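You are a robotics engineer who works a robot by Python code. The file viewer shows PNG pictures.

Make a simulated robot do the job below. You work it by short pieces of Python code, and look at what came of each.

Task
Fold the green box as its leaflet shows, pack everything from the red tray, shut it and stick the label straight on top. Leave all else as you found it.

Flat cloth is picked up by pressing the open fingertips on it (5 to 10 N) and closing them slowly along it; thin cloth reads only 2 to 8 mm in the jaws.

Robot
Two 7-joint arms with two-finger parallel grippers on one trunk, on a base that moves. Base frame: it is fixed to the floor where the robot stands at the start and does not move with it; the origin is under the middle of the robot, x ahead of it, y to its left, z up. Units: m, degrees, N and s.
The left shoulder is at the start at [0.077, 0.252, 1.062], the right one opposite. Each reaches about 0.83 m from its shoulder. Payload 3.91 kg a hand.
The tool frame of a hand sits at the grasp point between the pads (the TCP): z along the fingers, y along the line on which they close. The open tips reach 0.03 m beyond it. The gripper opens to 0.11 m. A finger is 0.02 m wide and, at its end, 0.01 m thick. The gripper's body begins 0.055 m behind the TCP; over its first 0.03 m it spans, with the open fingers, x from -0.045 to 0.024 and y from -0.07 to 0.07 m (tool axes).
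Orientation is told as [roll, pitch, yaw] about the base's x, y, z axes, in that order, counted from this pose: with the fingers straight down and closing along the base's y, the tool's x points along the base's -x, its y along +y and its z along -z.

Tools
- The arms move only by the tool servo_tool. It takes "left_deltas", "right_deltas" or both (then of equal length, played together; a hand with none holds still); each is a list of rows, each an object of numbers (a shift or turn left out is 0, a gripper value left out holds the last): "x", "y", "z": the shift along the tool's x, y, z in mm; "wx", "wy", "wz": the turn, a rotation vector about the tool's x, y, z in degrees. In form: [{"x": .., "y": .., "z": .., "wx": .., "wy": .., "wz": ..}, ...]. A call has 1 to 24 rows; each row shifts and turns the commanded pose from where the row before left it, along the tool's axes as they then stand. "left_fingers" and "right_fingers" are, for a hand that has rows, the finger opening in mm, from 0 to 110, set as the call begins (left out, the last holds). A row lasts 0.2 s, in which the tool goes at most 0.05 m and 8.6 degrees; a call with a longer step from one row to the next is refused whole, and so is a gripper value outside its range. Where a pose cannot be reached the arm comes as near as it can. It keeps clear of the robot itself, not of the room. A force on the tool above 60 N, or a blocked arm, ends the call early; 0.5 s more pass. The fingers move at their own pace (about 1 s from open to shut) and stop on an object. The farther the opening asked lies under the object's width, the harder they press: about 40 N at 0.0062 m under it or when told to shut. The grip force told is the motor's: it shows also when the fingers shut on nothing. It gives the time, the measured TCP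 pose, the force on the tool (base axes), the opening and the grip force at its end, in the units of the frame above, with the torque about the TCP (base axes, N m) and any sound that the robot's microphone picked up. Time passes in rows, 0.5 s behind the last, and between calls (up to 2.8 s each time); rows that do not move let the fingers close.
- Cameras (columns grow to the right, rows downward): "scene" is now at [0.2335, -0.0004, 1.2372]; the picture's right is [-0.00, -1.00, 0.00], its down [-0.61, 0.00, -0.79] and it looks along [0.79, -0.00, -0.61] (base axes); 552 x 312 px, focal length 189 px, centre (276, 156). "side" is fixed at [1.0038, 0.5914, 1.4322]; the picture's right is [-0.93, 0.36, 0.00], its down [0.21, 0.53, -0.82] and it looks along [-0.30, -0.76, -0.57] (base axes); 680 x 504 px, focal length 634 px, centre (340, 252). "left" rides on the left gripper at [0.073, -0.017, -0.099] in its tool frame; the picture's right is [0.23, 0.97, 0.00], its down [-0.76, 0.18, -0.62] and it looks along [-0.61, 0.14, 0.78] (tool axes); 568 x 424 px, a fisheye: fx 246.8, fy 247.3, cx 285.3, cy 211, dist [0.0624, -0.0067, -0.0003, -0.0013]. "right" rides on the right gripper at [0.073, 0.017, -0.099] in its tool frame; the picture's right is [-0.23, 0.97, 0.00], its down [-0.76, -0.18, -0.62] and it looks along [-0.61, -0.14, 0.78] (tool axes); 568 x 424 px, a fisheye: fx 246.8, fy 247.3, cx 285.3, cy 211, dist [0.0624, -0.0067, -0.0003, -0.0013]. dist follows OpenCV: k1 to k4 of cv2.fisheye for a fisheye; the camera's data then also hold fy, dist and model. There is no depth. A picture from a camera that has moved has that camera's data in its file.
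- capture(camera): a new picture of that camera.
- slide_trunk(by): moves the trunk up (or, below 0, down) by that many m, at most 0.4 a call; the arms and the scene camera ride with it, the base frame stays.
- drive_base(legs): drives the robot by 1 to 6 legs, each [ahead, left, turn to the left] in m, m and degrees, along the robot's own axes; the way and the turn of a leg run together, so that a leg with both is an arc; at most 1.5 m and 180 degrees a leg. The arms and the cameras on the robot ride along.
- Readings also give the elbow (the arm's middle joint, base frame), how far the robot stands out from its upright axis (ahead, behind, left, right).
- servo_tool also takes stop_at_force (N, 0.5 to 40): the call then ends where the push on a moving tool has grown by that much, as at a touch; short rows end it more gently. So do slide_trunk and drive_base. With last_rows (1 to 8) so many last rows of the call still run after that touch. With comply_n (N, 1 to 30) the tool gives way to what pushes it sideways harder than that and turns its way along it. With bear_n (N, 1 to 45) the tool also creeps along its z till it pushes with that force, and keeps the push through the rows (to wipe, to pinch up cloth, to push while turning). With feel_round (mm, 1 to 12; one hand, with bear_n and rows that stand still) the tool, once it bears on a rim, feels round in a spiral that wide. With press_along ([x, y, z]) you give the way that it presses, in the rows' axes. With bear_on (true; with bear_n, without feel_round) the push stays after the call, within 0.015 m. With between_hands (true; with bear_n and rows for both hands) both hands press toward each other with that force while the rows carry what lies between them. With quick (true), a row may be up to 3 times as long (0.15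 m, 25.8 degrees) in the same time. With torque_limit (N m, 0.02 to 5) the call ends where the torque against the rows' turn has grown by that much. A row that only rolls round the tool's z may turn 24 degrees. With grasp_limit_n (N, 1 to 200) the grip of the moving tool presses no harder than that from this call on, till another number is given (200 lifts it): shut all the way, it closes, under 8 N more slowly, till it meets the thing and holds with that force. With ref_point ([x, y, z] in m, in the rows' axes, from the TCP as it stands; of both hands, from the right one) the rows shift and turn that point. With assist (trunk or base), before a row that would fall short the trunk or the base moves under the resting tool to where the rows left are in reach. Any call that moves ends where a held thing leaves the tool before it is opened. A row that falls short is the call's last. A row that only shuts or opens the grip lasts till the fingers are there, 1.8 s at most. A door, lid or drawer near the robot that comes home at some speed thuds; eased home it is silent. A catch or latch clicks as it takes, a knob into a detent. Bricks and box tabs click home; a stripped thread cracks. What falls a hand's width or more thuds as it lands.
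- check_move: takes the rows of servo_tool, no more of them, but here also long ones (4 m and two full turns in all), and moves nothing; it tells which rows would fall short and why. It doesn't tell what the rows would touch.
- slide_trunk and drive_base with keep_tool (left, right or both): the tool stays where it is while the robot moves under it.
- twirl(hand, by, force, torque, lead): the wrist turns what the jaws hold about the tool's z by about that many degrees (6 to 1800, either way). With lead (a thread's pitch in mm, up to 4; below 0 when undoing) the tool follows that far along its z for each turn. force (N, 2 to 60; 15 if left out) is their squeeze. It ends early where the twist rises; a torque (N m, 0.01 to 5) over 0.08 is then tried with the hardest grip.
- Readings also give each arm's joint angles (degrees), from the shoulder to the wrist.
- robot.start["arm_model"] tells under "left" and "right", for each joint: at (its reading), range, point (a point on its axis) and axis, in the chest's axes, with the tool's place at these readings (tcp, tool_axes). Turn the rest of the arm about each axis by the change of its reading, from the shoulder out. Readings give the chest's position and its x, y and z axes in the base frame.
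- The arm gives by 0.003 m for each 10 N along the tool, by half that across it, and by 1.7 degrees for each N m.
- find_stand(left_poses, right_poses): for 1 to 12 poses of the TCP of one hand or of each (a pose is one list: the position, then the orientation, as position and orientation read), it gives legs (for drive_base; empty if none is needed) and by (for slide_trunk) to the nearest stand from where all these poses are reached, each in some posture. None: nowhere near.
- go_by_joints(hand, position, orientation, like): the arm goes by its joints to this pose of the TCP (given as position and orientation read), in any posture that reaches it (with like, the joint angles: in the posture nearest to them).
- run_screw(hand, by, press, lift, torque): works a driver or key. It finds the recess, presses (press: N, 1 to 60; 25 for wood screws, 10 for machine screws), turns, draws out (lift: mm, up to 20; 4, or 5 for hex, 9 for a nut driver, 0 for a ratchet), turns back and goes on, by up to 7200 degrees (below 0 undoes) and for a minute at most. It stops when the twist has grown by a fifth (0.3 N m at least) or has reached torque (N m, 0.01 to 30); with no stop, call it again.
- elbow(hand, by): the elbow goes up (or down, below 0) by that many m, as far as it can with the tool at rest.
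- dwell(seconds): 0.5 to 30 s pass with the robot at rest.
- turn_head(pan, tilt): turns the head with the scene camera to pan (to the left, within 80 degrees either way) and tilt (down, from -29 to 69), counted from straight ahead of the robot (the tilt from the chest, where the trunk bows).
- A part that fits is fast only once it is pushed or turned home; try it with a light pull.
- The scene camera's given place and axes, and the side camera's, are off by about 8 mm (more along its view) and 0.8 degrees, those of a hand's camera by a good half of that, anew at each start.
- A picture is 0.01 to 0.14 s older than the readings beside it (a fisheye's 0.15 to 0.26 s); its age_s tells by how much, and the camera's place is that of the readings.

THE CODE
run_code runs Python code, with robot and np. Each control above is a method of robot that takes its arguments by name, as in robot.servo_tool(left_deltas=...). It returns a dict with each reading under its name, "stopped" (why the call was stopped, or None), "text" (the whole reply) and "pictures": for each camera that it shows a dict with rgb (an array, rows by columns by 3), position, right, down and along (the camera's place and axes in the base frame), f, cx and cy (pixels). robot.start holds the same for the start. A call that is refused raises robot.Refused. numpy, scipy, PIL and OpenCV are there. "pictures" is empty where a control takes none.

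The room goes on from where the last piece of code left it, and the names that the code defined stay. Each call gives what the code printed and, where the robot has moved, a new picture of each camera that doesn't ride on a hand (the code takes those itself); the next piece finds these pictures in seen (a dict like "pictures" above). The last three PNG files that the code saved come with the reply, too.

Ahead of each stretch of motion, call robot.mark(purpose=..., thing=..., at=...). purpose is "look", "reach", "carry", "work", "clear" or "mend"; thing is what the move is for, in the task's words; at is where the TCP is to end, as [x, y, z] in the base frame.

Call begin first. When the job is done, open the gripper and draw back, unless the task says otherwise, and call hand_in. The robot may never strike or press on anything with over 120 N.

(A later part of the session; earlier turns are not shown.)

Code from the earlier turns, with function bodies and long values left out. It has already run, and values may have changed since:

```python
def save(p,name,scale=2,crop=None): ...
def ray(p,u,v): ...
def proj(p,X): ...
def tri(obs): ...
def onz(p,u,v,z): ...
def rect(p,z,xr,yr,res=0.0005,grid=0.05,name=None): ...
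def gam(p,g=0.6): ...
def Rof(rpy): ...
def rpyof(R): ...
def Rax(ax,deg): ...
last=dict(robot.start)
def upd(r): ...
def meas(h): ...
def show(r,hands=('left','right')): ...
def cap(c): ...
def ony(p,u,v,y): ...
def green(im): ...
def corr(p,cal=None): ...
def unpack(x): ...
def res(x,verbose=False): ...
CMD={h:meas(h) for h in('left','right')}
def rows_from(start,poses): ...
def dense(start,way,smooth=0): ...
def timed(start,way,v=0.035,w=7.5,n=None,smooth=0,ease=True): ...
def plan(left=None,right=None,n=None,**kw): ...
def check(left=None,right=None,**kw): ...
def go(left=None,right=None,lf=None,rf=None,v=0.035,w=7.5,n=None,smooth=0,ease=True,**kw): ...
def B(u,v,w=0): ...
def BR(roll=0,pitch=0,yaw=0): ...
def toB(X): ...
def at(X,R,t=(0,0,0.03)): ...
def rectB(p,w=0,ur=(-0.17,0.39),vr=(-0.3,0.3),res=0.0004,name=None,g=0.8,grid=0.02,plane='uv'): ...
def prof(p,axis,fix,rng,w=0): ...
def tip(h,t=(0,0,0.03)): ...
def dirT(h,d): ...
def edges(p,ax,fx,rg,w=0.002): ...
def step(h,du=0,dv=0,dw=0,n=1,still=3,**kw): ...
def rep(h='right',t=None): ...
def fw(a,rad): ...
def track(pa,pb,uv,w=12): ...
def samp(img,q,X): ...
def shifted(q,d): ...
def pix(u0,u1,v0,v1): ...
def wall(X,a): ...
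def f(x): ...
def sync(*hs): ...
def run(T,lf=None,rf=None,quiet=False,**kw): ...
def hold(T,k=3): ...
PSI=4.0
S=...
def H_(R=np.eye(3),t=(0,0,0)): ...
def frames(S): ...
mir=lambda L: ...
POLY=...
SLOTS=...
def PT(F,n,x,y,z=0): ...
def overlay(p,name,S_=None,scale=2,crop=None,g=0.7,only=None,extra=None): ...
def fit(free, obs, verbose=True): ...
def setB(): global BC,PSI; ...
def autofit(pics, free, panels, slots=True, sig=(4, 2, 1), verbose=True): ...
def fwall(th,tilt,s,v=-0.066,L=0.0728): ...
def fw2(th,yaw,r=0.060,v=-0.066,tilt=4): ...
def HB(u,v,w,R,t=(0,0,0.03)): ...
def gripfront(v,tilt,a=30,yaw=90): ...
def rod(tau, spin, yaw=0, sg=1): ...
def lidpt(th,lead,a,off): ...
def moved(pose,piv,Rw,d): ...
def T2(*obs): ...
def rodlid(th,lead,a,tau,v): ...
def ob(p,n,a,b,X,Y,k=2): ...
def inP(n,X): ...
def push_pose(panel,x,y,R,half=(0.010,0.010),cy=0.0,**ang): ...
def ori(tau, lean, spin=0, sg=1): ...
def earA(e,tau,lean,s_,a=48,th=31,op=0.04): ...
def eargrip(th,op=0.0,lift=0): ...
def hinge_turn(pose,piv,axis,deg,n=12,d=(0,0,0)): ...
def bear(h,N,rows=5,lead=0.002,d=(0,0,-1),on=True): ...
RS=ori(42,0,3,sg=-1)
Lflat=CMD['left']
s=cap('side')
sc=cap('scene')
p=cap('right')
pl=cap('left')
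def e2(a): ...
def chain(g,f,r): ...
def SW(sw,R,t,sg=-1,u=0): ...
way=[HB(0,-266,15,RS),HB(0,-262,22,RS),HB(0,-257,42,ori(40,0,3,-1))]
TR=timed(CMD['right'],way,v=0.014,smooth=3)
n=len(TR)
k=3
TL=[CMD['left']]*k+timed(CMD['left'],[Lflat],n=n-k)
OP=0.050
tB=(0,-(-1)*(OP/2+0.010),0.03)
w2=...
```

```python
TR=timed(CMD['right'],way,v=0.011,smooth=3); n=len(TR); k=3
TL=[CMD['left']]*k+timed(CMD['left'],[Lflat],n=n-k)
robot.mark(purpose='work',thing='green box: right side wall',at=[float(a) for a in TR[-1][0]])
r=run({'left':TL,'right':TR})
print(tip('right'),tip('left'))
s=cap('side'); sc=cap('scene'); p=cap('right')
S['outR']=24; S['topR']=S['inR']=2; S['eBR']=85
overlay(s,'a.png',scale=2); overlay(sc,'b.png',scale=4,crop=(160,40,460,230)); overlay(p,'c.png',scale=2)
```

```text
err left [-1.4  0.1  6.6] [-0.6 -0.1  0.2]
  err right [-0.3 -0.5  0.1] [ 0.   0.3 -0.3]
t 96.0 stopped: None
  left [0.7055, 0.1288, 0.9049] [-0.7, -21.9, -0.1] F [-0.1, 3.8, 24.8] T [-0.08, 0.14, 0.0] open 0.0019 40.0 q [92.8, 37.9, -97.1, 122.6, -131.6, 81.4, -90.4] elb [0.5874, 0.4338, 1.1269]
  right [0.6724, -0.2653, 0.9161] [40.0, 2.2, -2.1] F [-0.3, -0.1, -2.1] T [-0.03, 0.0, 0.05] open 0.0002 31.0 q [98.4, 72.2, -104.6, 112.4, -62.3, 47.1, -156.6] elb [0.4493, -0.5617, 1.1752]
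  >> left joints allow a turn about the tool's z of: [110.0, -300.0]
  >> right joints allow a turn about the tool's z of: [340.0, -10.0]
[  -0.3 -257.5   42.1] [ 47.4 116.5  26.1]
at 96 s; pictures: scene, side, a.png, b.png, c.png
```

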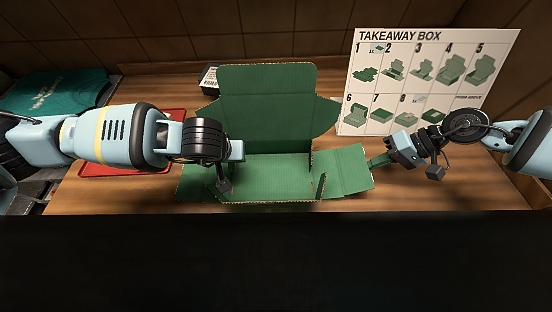

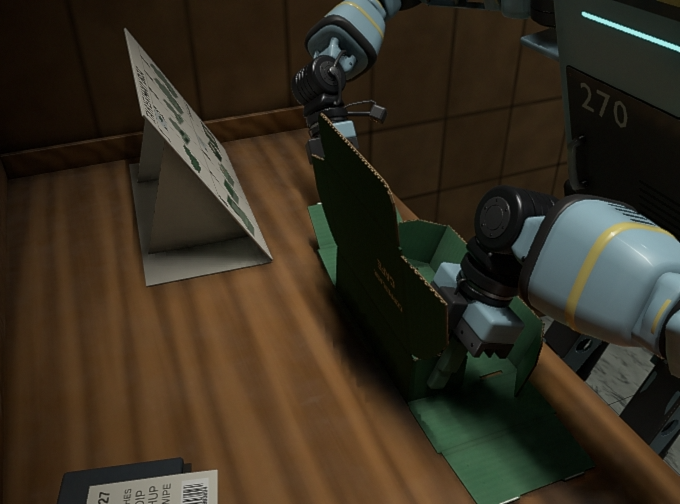

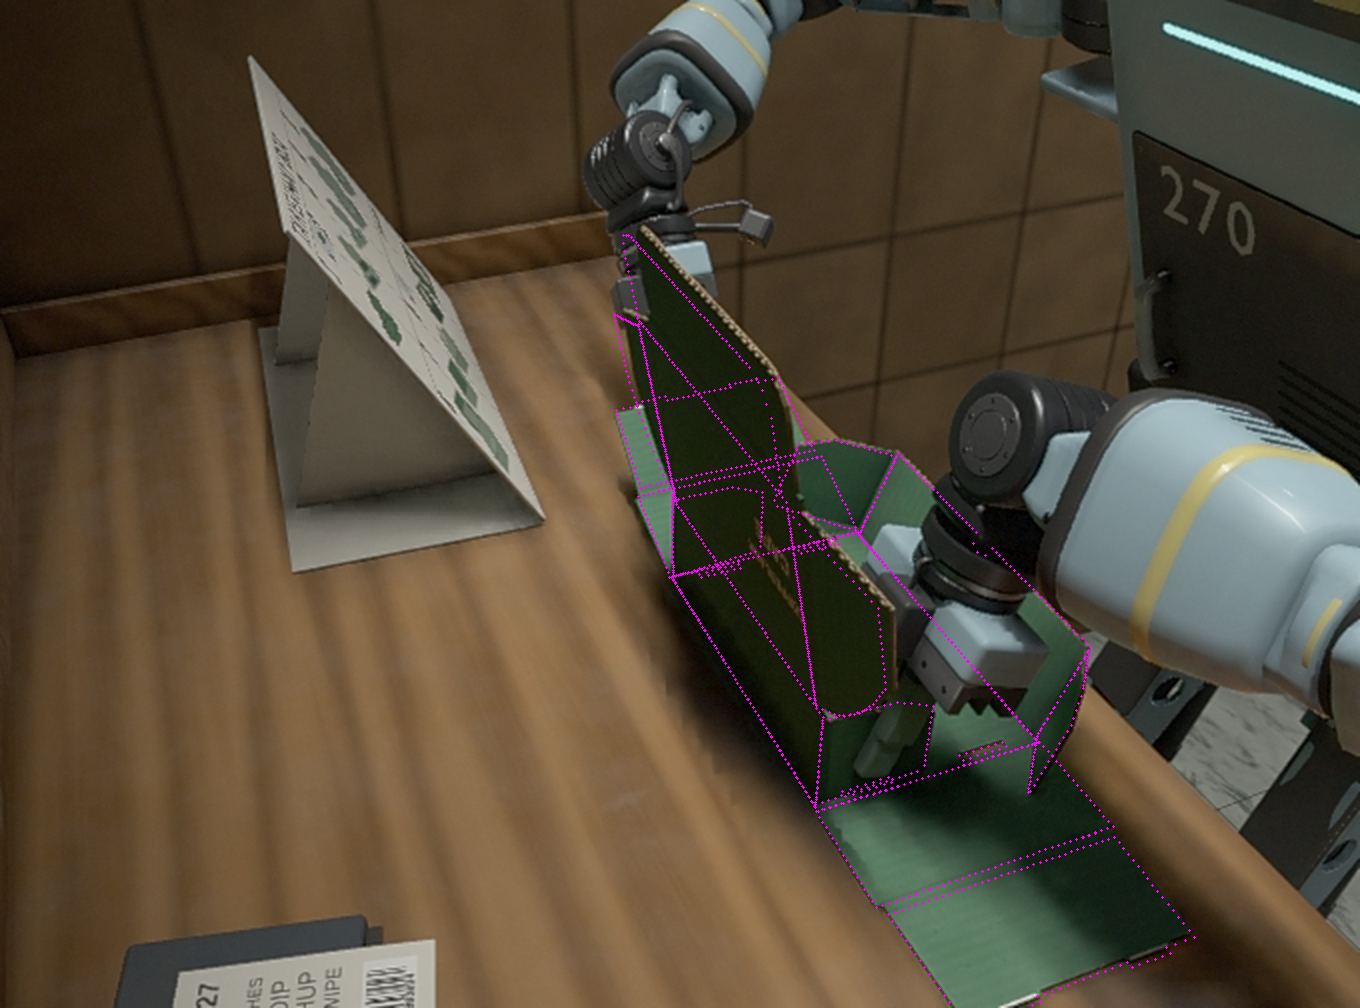

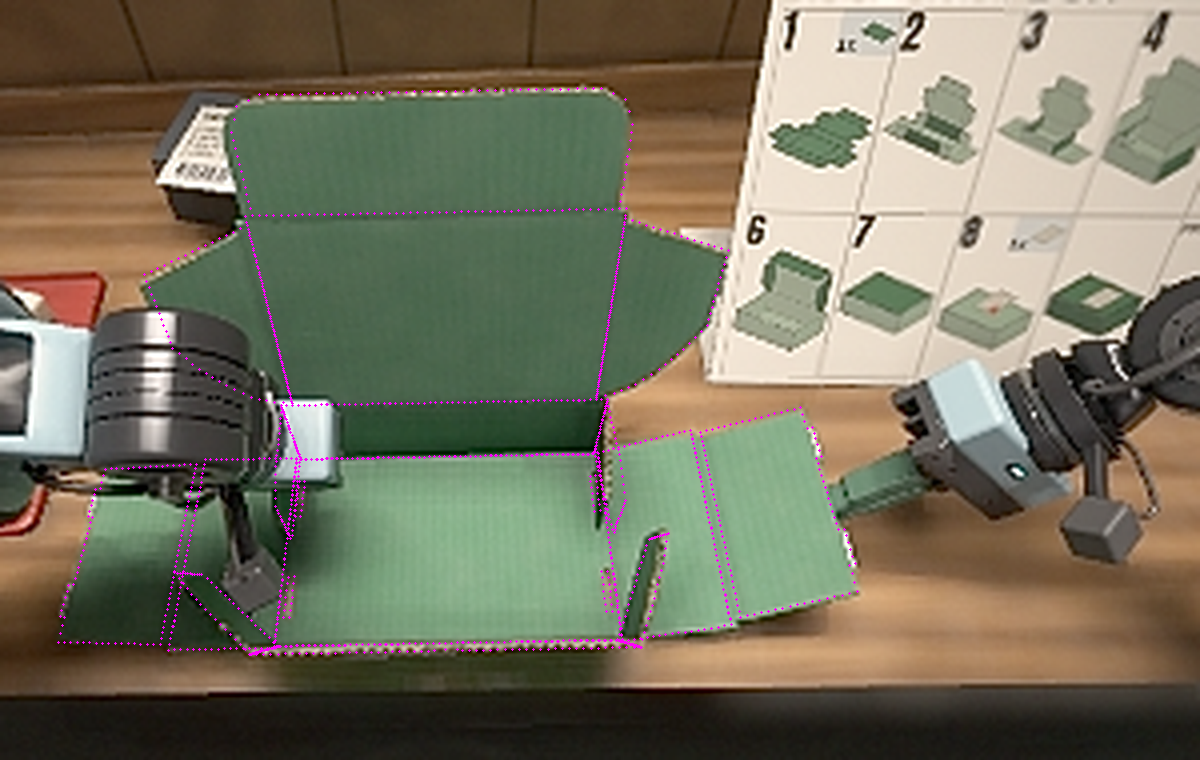

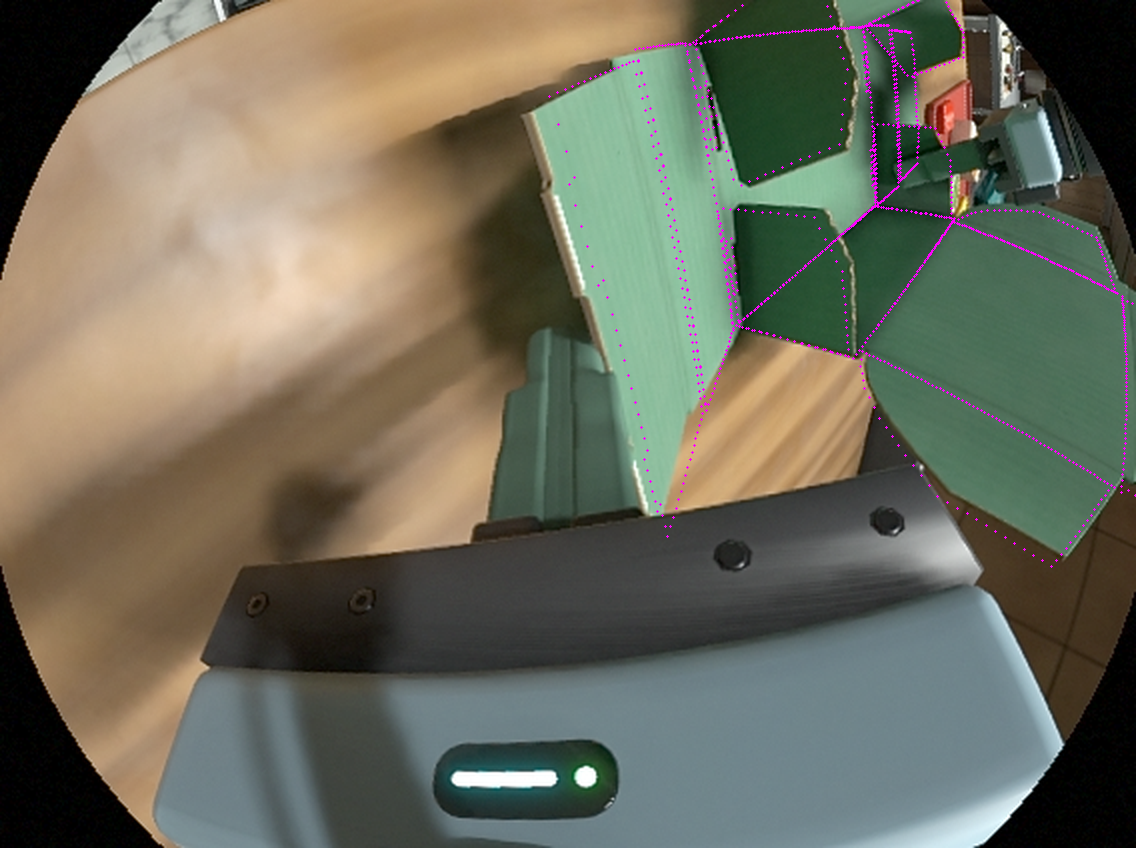

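```python
w2=[SW(chain(g,f,rr),ori(t,0,3,-1),tB) for g,f,rr,t in[(32,8,52,39),(44,10,51,38),(56,10,48,36),(68,11,44,35),(78,12,41,35),(87,16,38,35)]]
robot.mark(purpose='work',thing='green box: right side wall',at=[float(a) for a in w2[-1][0]])
r=run(hold(plan(right=w2,v=0.016,smooth=4),2),rf=50)
print(tip('right',tB),tip('left'))
s=cap('side'); sc=cap('scene'); p=cap('right'); pl=cap('left')
S['outR']=87; S['topR']=S['inR']=8; S['eBR']=90; S['eFR']=87
overlay(s,'a.png',scale=2); overlay(sc,'b.png',scale=4,crop=(160,40,460,230)); overlay(p,'c.png',scale=2)
```

```text
err right [ 0.7 -0.3  2.4] [ 0.4 -0.  -0.5]
t 98.5 stopped: None
  right [0.6706, -0.1508, 0.9747] [35.4, 1.7, -2.4] F [0.7, -0.7, 1.2] T [0.04, -0.03, -0.01] open 0.0499 0.1 q [108.4, 58.6, -104.6, 123.1, -78.8, 46.6, -121.2] elb [0.5197, -0.5188, 1.1957]
  >> right joints allow a turn about the tool's z of: [310.0, -50.0]
[   1.1 -116.4  119.5] [ 46.7 116.6  24.9]
at 99 s; pictures: scene, side, a.png, b.png, c.png
```

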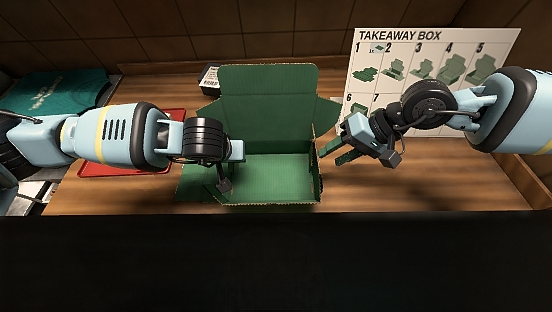

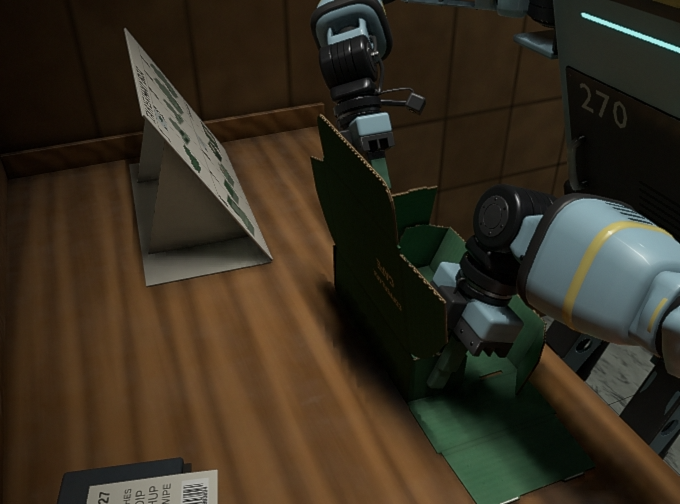

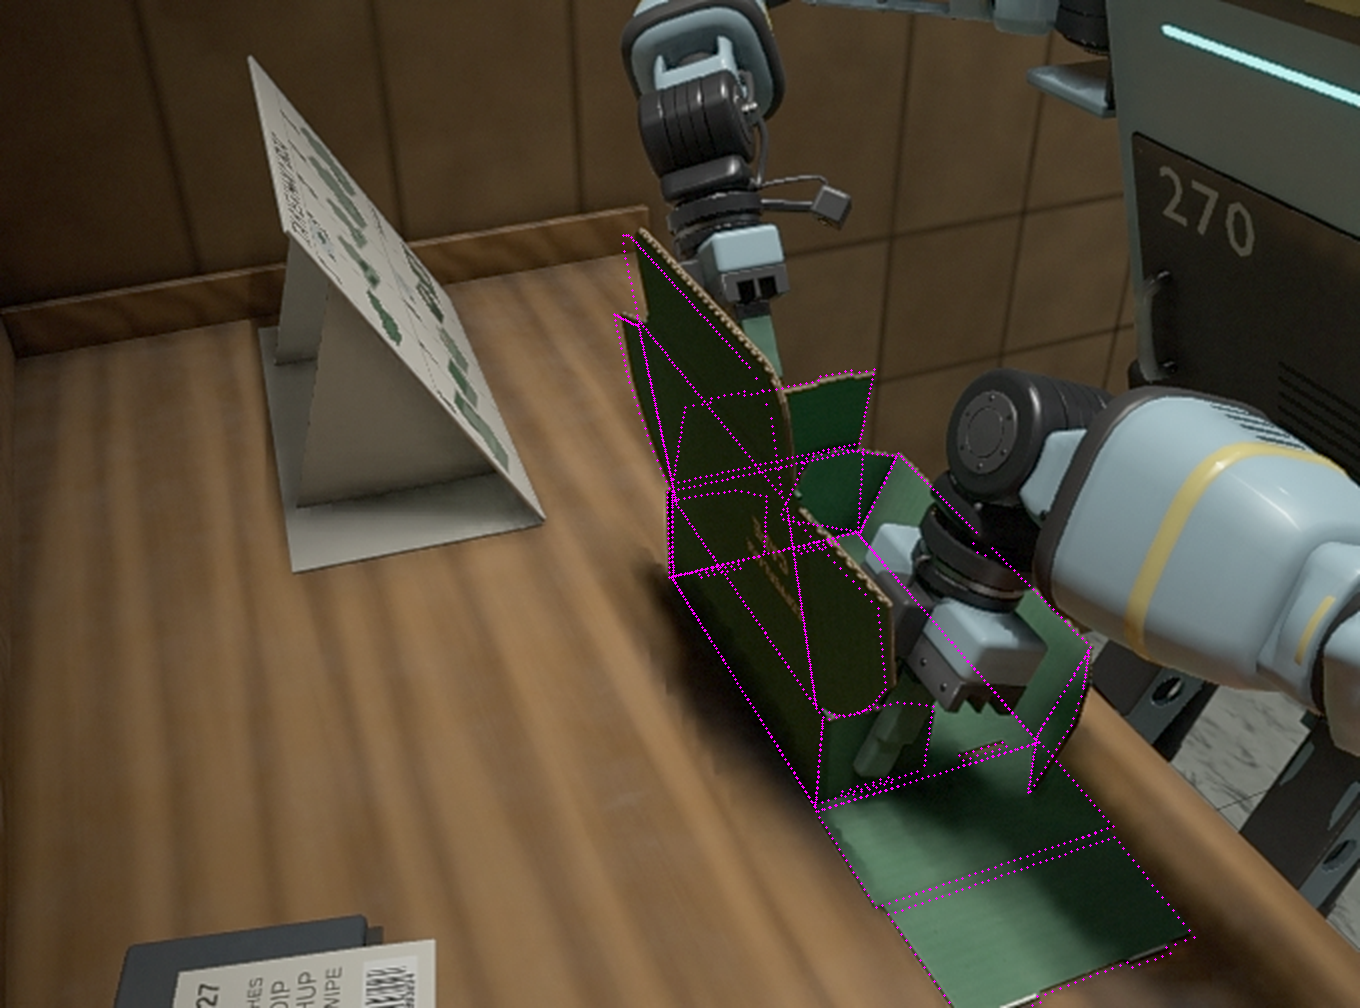

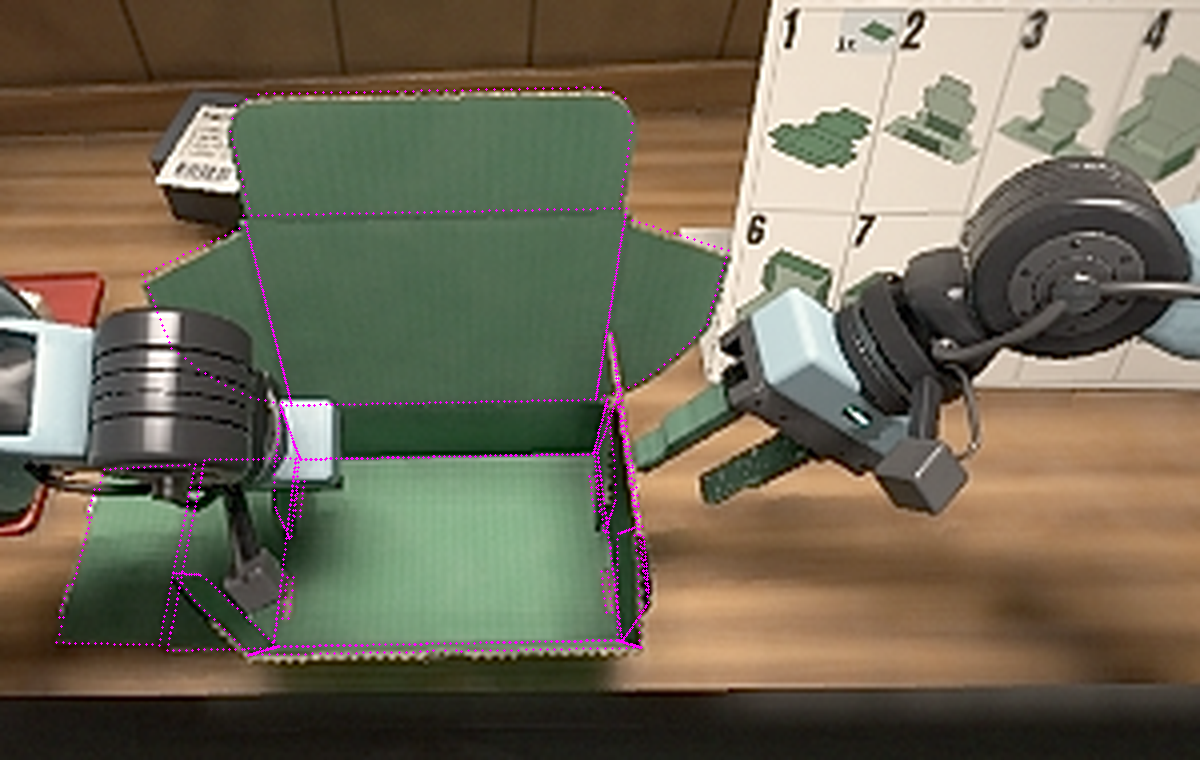

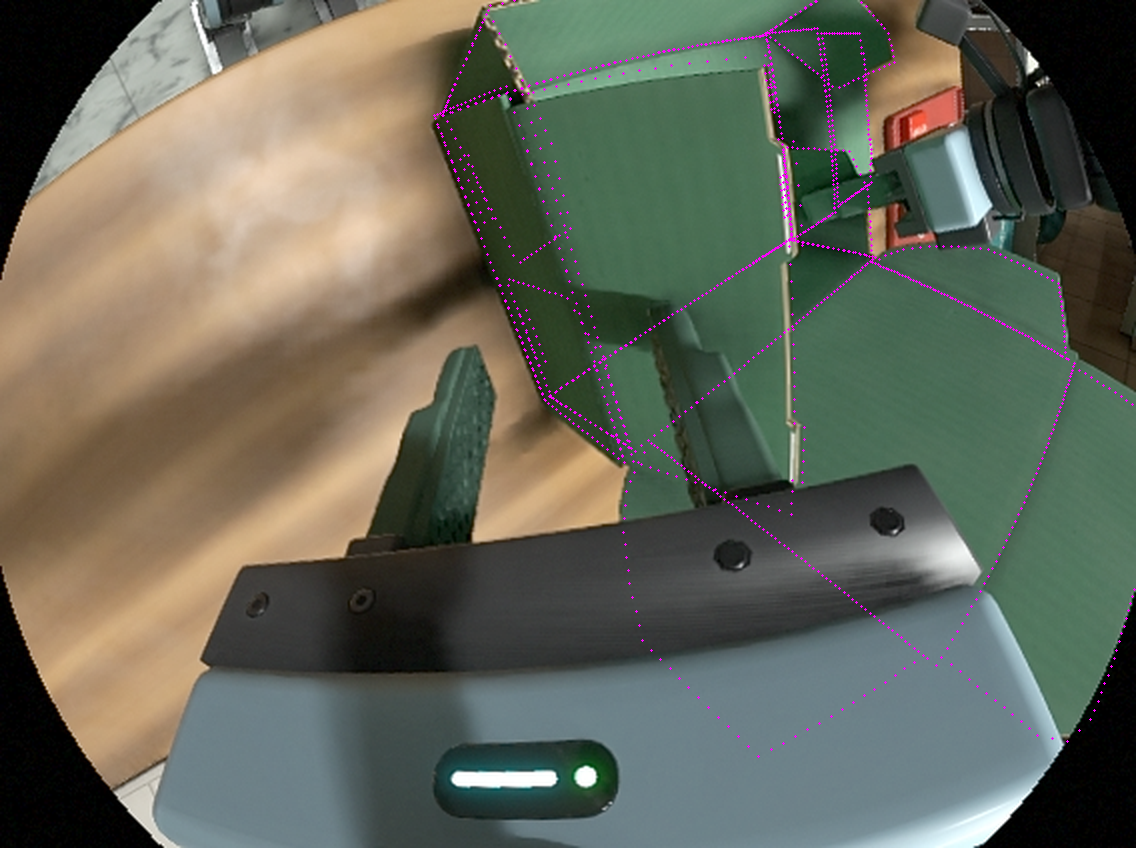

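```python
tBi=(0,OP/2,0.03); tAi=(0,-OP/2,0.03)
def Bpose(g,f,rr,t,sg=-1,spin=3,u=0,lean=0):
    a=g+f; R=ori(t,lean,spin,sg); y=-sg
    k=np.clip((a-(90+t))/20+0.5,0,1)
    return SW(chain(g,f,rr),R,(0,y*(OP/2+0.010*(1-k)),0.03),sg,u)
w3=[Bpose(*a) for a in[(89,28,39,35),(90,42,38,35),(90,58,36,35),(90,75,35,35),(90,90,34,35)]]
for q in w3: print((toB(q[0]+q[1]@np.array(tBi))*1000).round(1),(toB(q[0]+q[1]@np.array(tAi))*1000).round(1))
r=check(right=w3)
if 'every row' in r['text']:
    robot.mark(purpose='work',thing='green box: right inner wall',at=[float(a) for a in w3[-1][0]])
    r=run(hold(plan(right=w3,v=0.012,smooth=3),2))
    print(tip('right',tBi),tip('right',tAi),tip('left'))
    s=cap('side'); sc=cap('scene'); p=cap('right'); pl=cap('left')
    S['outR']=90; S['topR']=S['inR']=45; S['eBR']=90; S['eFR']=90
    overlay(s,'a.png',scale=4,crop=(280,140,560,360),only=['front','eFR','outR','topR','inR']); overlay(sc,'b.png',scale=4,crop=(160,40,460,230)); overlay(p,'c.png',scale=2)
```

```text
[  -0.5 -110.8  109.6] [  -3.1 -151.7   80.9]
[ -0.1 -94.6 107.3] [  -2.7 -135.5   78.7]
[  0.  -87.2  98.9] [  -2.6 -128.1   70.2]
[ -0.  -82.8  88.5] [  -2.6 -123.7   59.8]
[ -0.  -81.6  78.9] [  -2.6 -122.5   50.2]
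every row is in reach
  err right [-0.6 -4.6  9.9] [ 1.3 -0.5 -0.5]
t 100.4 stopped: None
  right [0.6694, -0.1124, 0.95] [36.3, 1.3, -2.4] F [-4.1, -12.2, 20.1] T [0.7, -0.05, -0.08] open 0.0501 1.4 q [105.4, 51.4, -106.5, 121.3, -85.5, 41.2, -114.4] elb [0.5486, -0.4947, 1.1869]
  >> right joints allow a turn about the tool's z of: [310.0, -60.0]
[ -0.3 -86.   89.6] [  -3.  -126.2   60. ] [ 46.8 116.5  24.9]
at 101 s; pictures: scene, side, a.png, b.png, c.png
```

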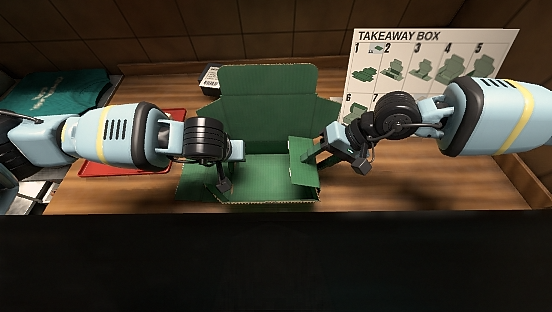

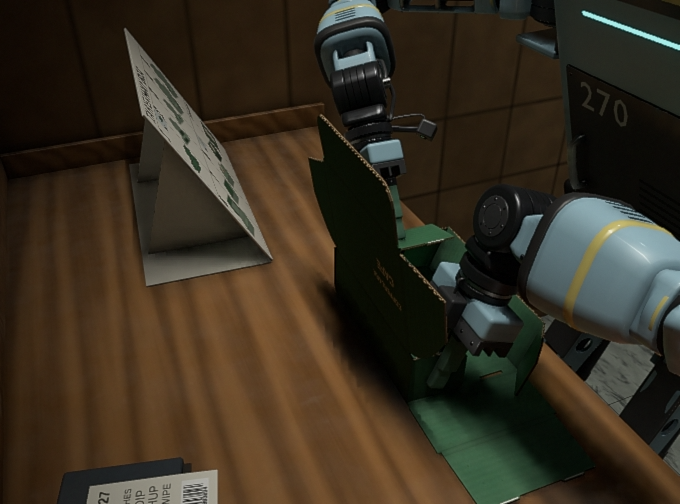

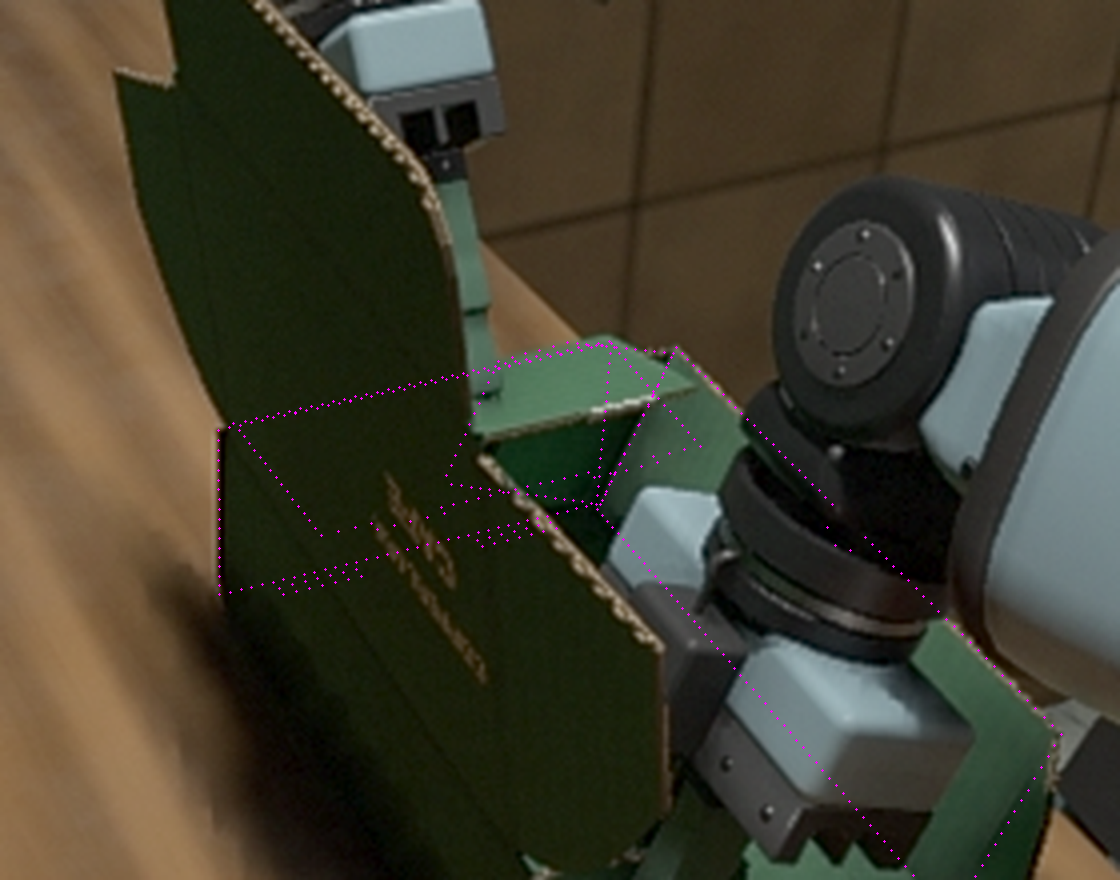

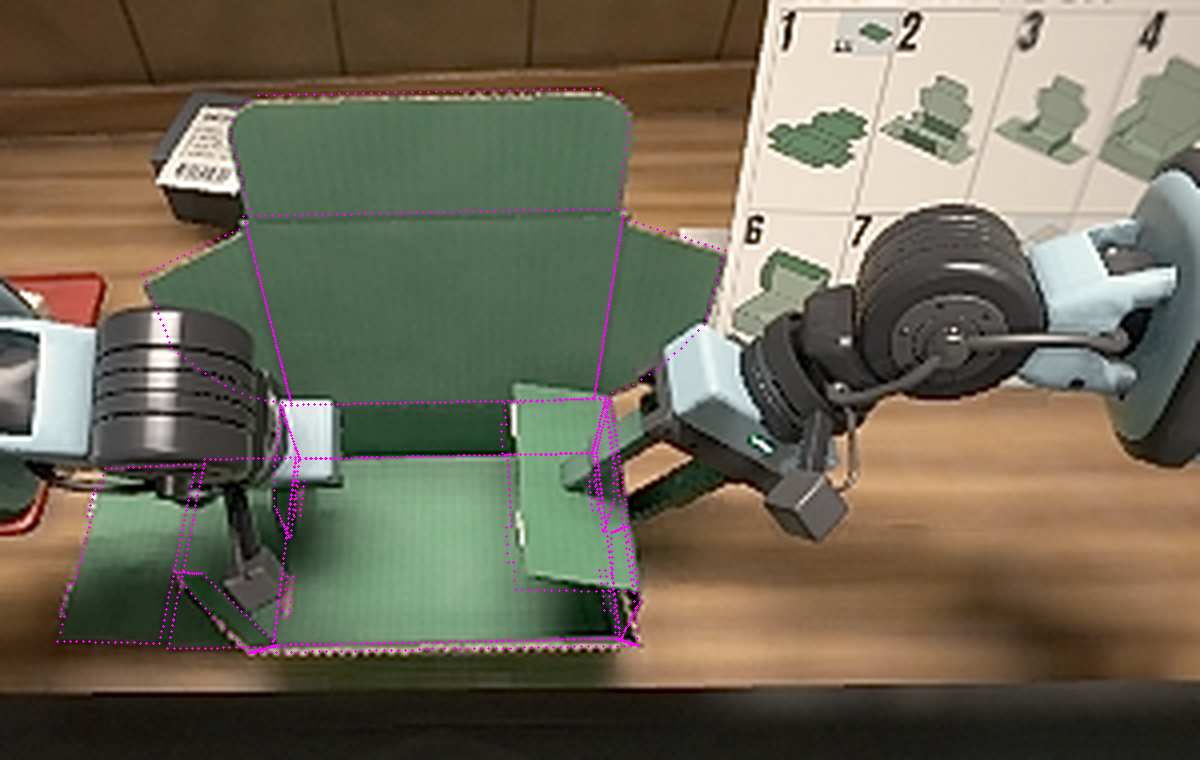

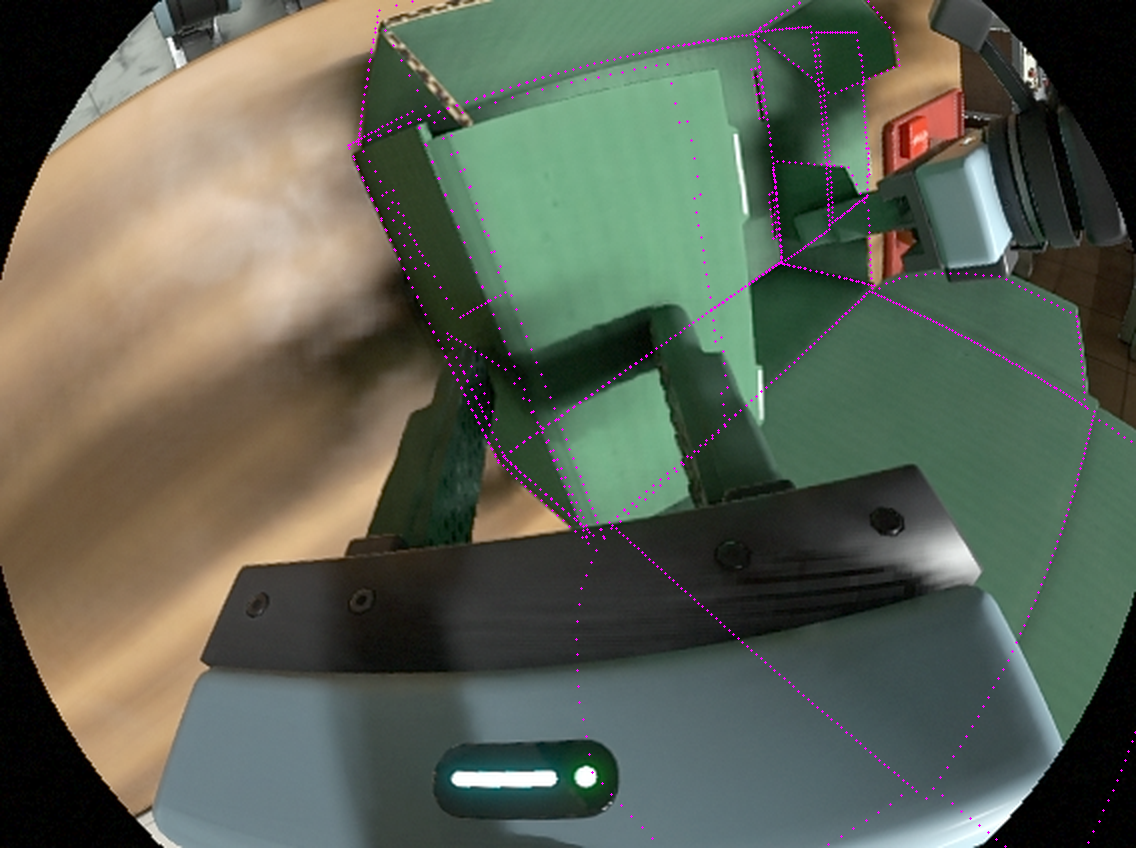

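```python
save(gam(p,0.7),'a.png',6,crop=(160,0,320,130)); save(gam(sc,0.7),'b.png',12,crop=(275,125,345,210)); save(gam(pl,0.6),'c.png',2)
```

```text
at 101 s; pictures: a.png, b.png, c.png
```

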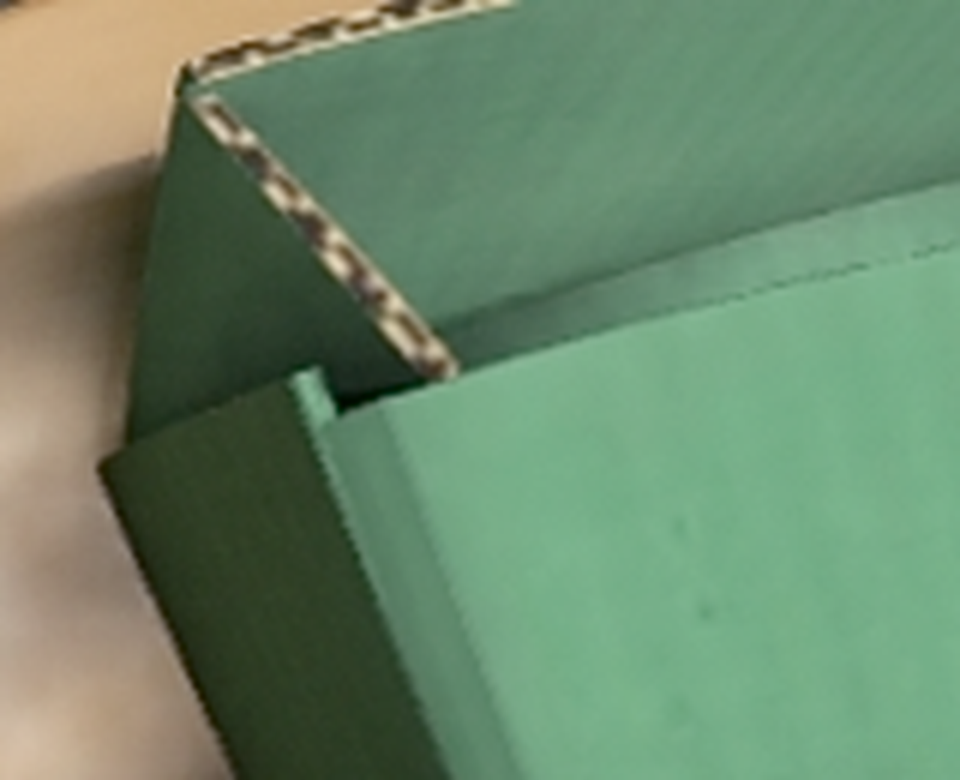

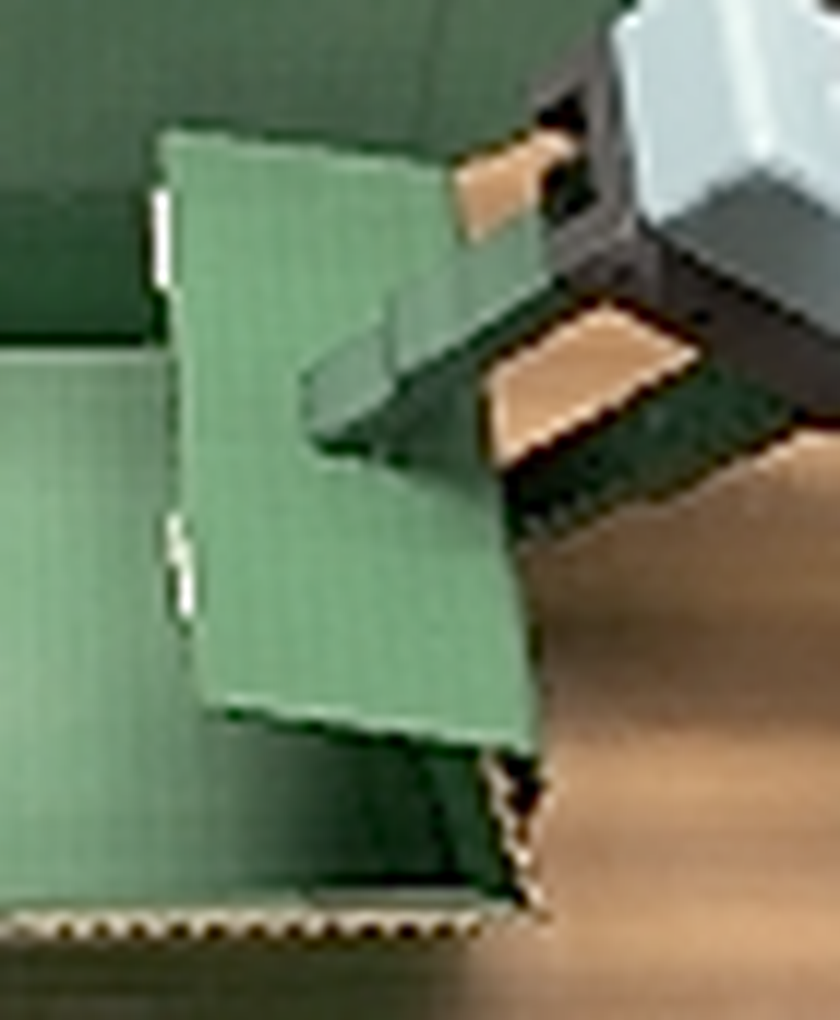

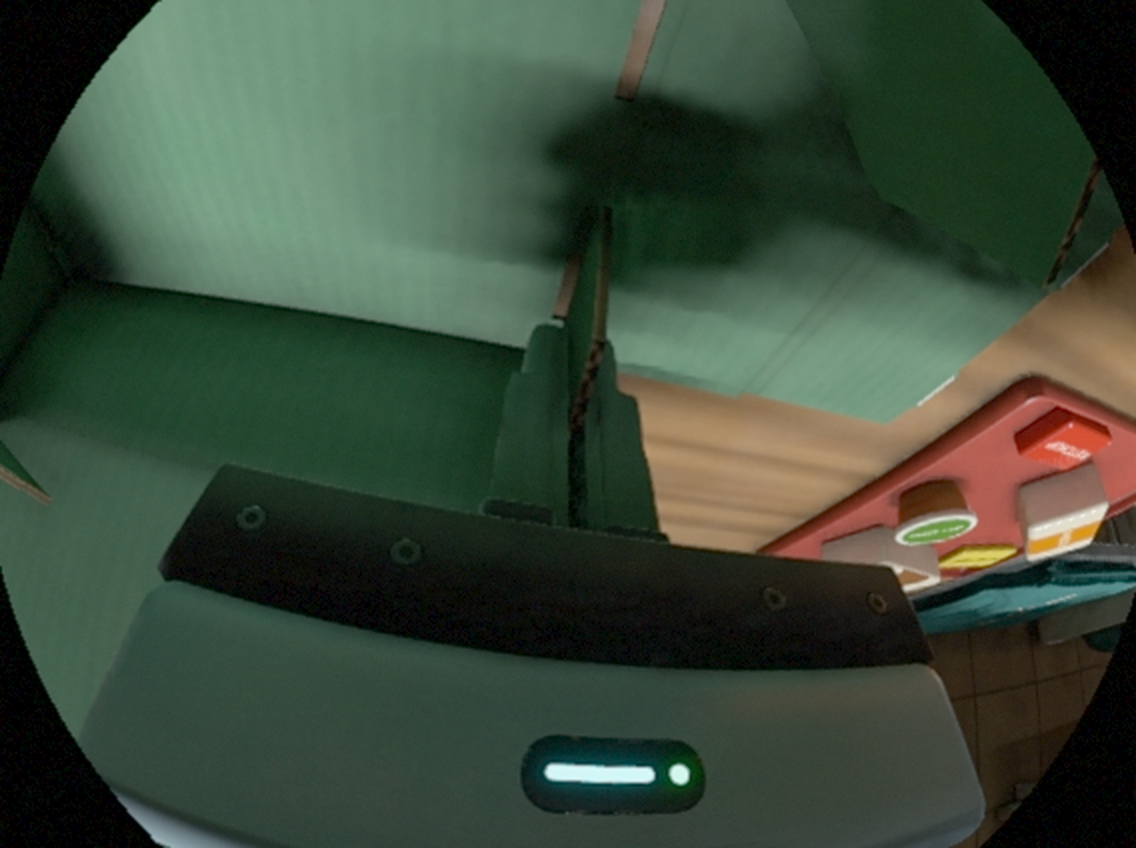

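```python
pj=p; sj=s; scj=sc
S.update(topR=35,inR=35,front=71)
fit(['front','outR','topR','inR'],[ob(p,'front',-117,72.3,191.7,11.7,1),ob(p,'outR',77.5,0,176.7,77.5,1),ob(p,'outR',77.5,73,210.8,62,1),ob(p,'inR',73.5,0,224.2,66.7,1),ob(p,'inR',70.5,71.6,358.5,35,1),ob(s,'inR',70.5,71.6,454.2,237,1),ob(sc,'inR',70.5,71.6,275+205/12,125+705/12,1),ob(sc,'inR',-70.5,71.6,275+162/12,125+130/12,1),ob(s,'front',-117,72.3,280+678/4,140+347/4,1)])
def fpts(op,side):
    P_=[]
    for z in np.arange(30,-55.1,-2.5):
        th=10 if z>10 else 15
        for y in (op/2,op/2+th):
            for x in (-10,-5,0,5,10): P_.append((x,side*y,z))
    return np.array(P_)
def diag(pose,op,sg=-1):
    c=toB(pose[0])*1000; Rb=Rax([0,0,1],PSI).T@pose[1]
    Bp=c+fpts(op,-sg)@Rb.T; Ap=c+fpts(op,sg)@Rb.T
    sw=np.c_[sg*Bp[:,1]-120.3,Bp[:,2]]; f=60
    for i in range(20):
        h=np.array([0,73])+6.6*e2(90+f/2); d=sw-h; rr=np.linalg.norm(d,axis=1)
        a=(np.degrees(np.arctan2(d[:,1],d[:,0]))+45)%360-45+np.degrees(1.2/rr)-90
        a[(rr>71.6)|(abs(Bp[:,0])>72)]=-99; k=np.argmax(a); f=max(a[k],0)
    rad=np.hypot(Ap[:,0]+76.3,Ap[:,2]); be=np.degrees(np.arctan2(Ap[:,2],-(Ap[:,0]+76.3)))+np.degrees(1.2/rad)
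    be[(rad>72.3)|(abs(Ap[:,1])>117.5)]=0; j=np.argmax(be)
    sA=sg*Ap[:,1]-120.3; rad=np.hypot(sA,Ap[:,2]); ga=np.degrees(np.arctan2(Ap[:,2],sA))+np.degrees(1.2/rad); ga[(rad>74)|(abs(Ap[:,0])>77.5)]=0; m=np.argmax(ga)
    print('phi %.0f r %.0f B'%(f,rr[k]),Bp[k].round(0),'| front %.0f'%be[j],Ap[j].round(0) if be[j] else '','| out %.0f'%ga[m],Ap[m].round(0) if ga[m] else '','| Atip',(c+Rb@[0,sg*op/2,30]).round(0),'minw %.0f'%min(Ap[:,2].min(),Bp[:,2].min()))
diag(meas('right'),50)
op=70
def PB(u,v,w,t,l,sp,op=op): return HB(u,v,w,ori(t,l,sp,-1),(0,op/2000,0.03))
W=[PB(-5,-90,99,36,0,8),PB(-25,-94,100,38,-6,28),PB(-48,-98,100,40,-14,48),PB(-56,-96,99,40,-18,60),PB(-55,-84,100,40,-20,65),PB(-42,-84,100,40,-20,65),PB(-31,-84,99,40,-20,65),PB(-30,-82,88,38,-17,62),PB(-30,-80,76,32,-12,58),PB(-32,-76,62,24,-6,50),PB(-36,-72,46,14,-3,40),PB(-40,-68,30,5,0,28),PB(-40,-66,18,0,0,12)]
for q in W: diag(q,op)
r=check(right=W)
```

```text
{'front': np.float64(70.6168), 'outR': np.float64(90.7155), 'topR': np.float64(19.2202), 'inR': np.float64(54.0273)} res [ 0.8 -1.2 -2.5 -4.7 -2.5 -6.8 -3.5 -7.  -0.6 -6.6  0.9 -0.1 -1.1  0.2 -0.4  0.3 -2.1 -0. ]
phi 72 r 32 B [ 10. -87.  89.] | front 0  | out 86 [ -13. -126.   60.] | Atip [  -3. -126.   60.] minw 54
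phi 56 r 32 B [  5. -91.  98.] | front 0  | out 68 [ -25. -145.   59.] | Atip [ -15. -146.   58.] minw 52
phi 52 r 36 B [-34. -90. 102.] | front 0  | out 74 [ -63. -139.   61.] | Atip [ -54. -143.   59.] minw 51
phi 48 r 35 B [-56. -92. 103.] | front 0  | out 0  | Atip [ -91. -134.   58.] minw 49
phi 52 r 37 B [-62. -89. 103.] | front 0  | out 0  | Atip [-107. -123.   59.] minw 49
phi 59 r 47 B [-61. -77. 104.] | front 67 [-103. -117.   60.] | out 0  | Atip [-108. -107.   60.] minw 51
phi 59 r 47 B [-48. -77. 104.] | front 78 [ -89. -114.   56.] | out 0  | Atip [ -95. -107.   60.] minw 51
phi 60 r 31 B [-25. -91.  95.] | front 89 [ -78. -114.   55.] | out 0  | Atip [ -84. -107.   59.] minw 50
phi 80 r 28 B [-24. -89.  84.] | front 90 [ -77. -115.   47.] | out 98 [ -77. -115.   47.] | Atip [ -83. -108.   51.] minw 41
phi 101 r 28 B [-24. -87.  73.] | front 85 [ -81. -115.   43.] | out 0  | Atip [ -84. -111.   44.] minw 37
phi 120 r 36 B [-25. -83.  60.] | front 81 [ -83. -117.   38.] | out 86 [ -77. -124.   36.] | Atip [ -83. -117.   38.] minw 32
phi 132 r 47 B [-28. -78.  45.] | front 0  | out 79 [ -76. -127.   30.] | Atip [ -80. -124.   31.] minw 27
phi 139 r 62 B [-31. -73.  30.] | front 0  | out 82 [ -77. -131.   72.] | Atip [ -73. -130.   25.] minw 23
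phi 141 r 71 B [-30. -68.  21.] | front 0  | out 82 [ -64. -132.   73.] | Atip [ -55. -134.   18.] minw 18
right hand would fall short: row 4, 5 (row 4: joint 4 at its end (1 is at the shoulder); short by 0.006 m and 3.0 degrees; another posture of the arm reaches the last pose; with assist the robot looks for a place from which the rows are in reach)
at 101 s; pictures: scene, side
```

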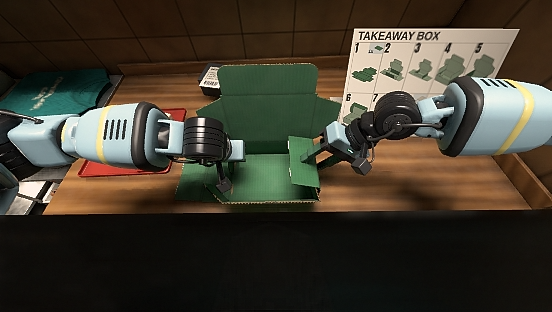

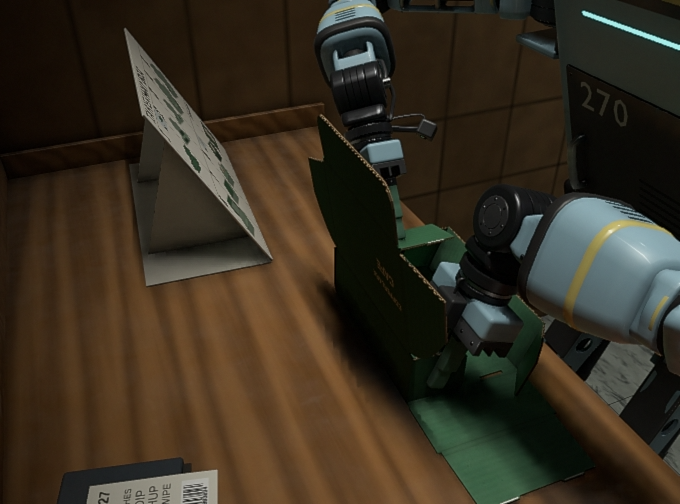

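```python
OBS=[ob(p,'front',-117,72.3,191.7,11.7,1),ob(p,'outR',77.5,0,176.7,77.5,1),ob(p,'outR',77.5,73,210.8,62,1),ob(p,'inR',73.5,0,224.2,66.7,1),ob(p,'inR',70.5,71.6,358.5,35,1),ob(s,'inR',70.5,71.6,454.2,237,1),ob(sc,'inR',70.5,71.6,275+205/12,125+705/12,1),ob(sc,'inR',-70.5,71.6,275+162/12,125+130/12,1),ob(s,'front',-117,72.3,280+678/4,140+347/4,1),ob(s,'back',117,0,280+222/4,140+594/4,1),ob(s,'back',-117,0,408.5,404.5,1),ob(s,'front',117,72.3,280+1058/4,140+735/4,1)]
S0=dict(S)
fit(['x','y','psi','front','outR','topR','inR'],OBS)
overlay(p,'a.png',scale=2); overlay(s,'b.png',scale=2)
```

```text
{'x': np.float64(0.6727), 'y': np.float64(0.0123), 'psi': np.float64(0.9911), 'front': np.float64(67.6221), 'outR': np.float64(90.5578), 'topR': np.float64(20.1668), 'inR': np.float64(53.4332)} res [-0.2 -0.5 -0.3 -0.4  0.1  0.1 -0.7  0.1  0.2 -1.3 -0.9  0.6 -1.2 -0.9 -1.  -0.4 -2.2  0.7 -0.7  2.5 -1.2  0.3  0.2  0.1]
at 101 s; pictures: a.png, b.png
```

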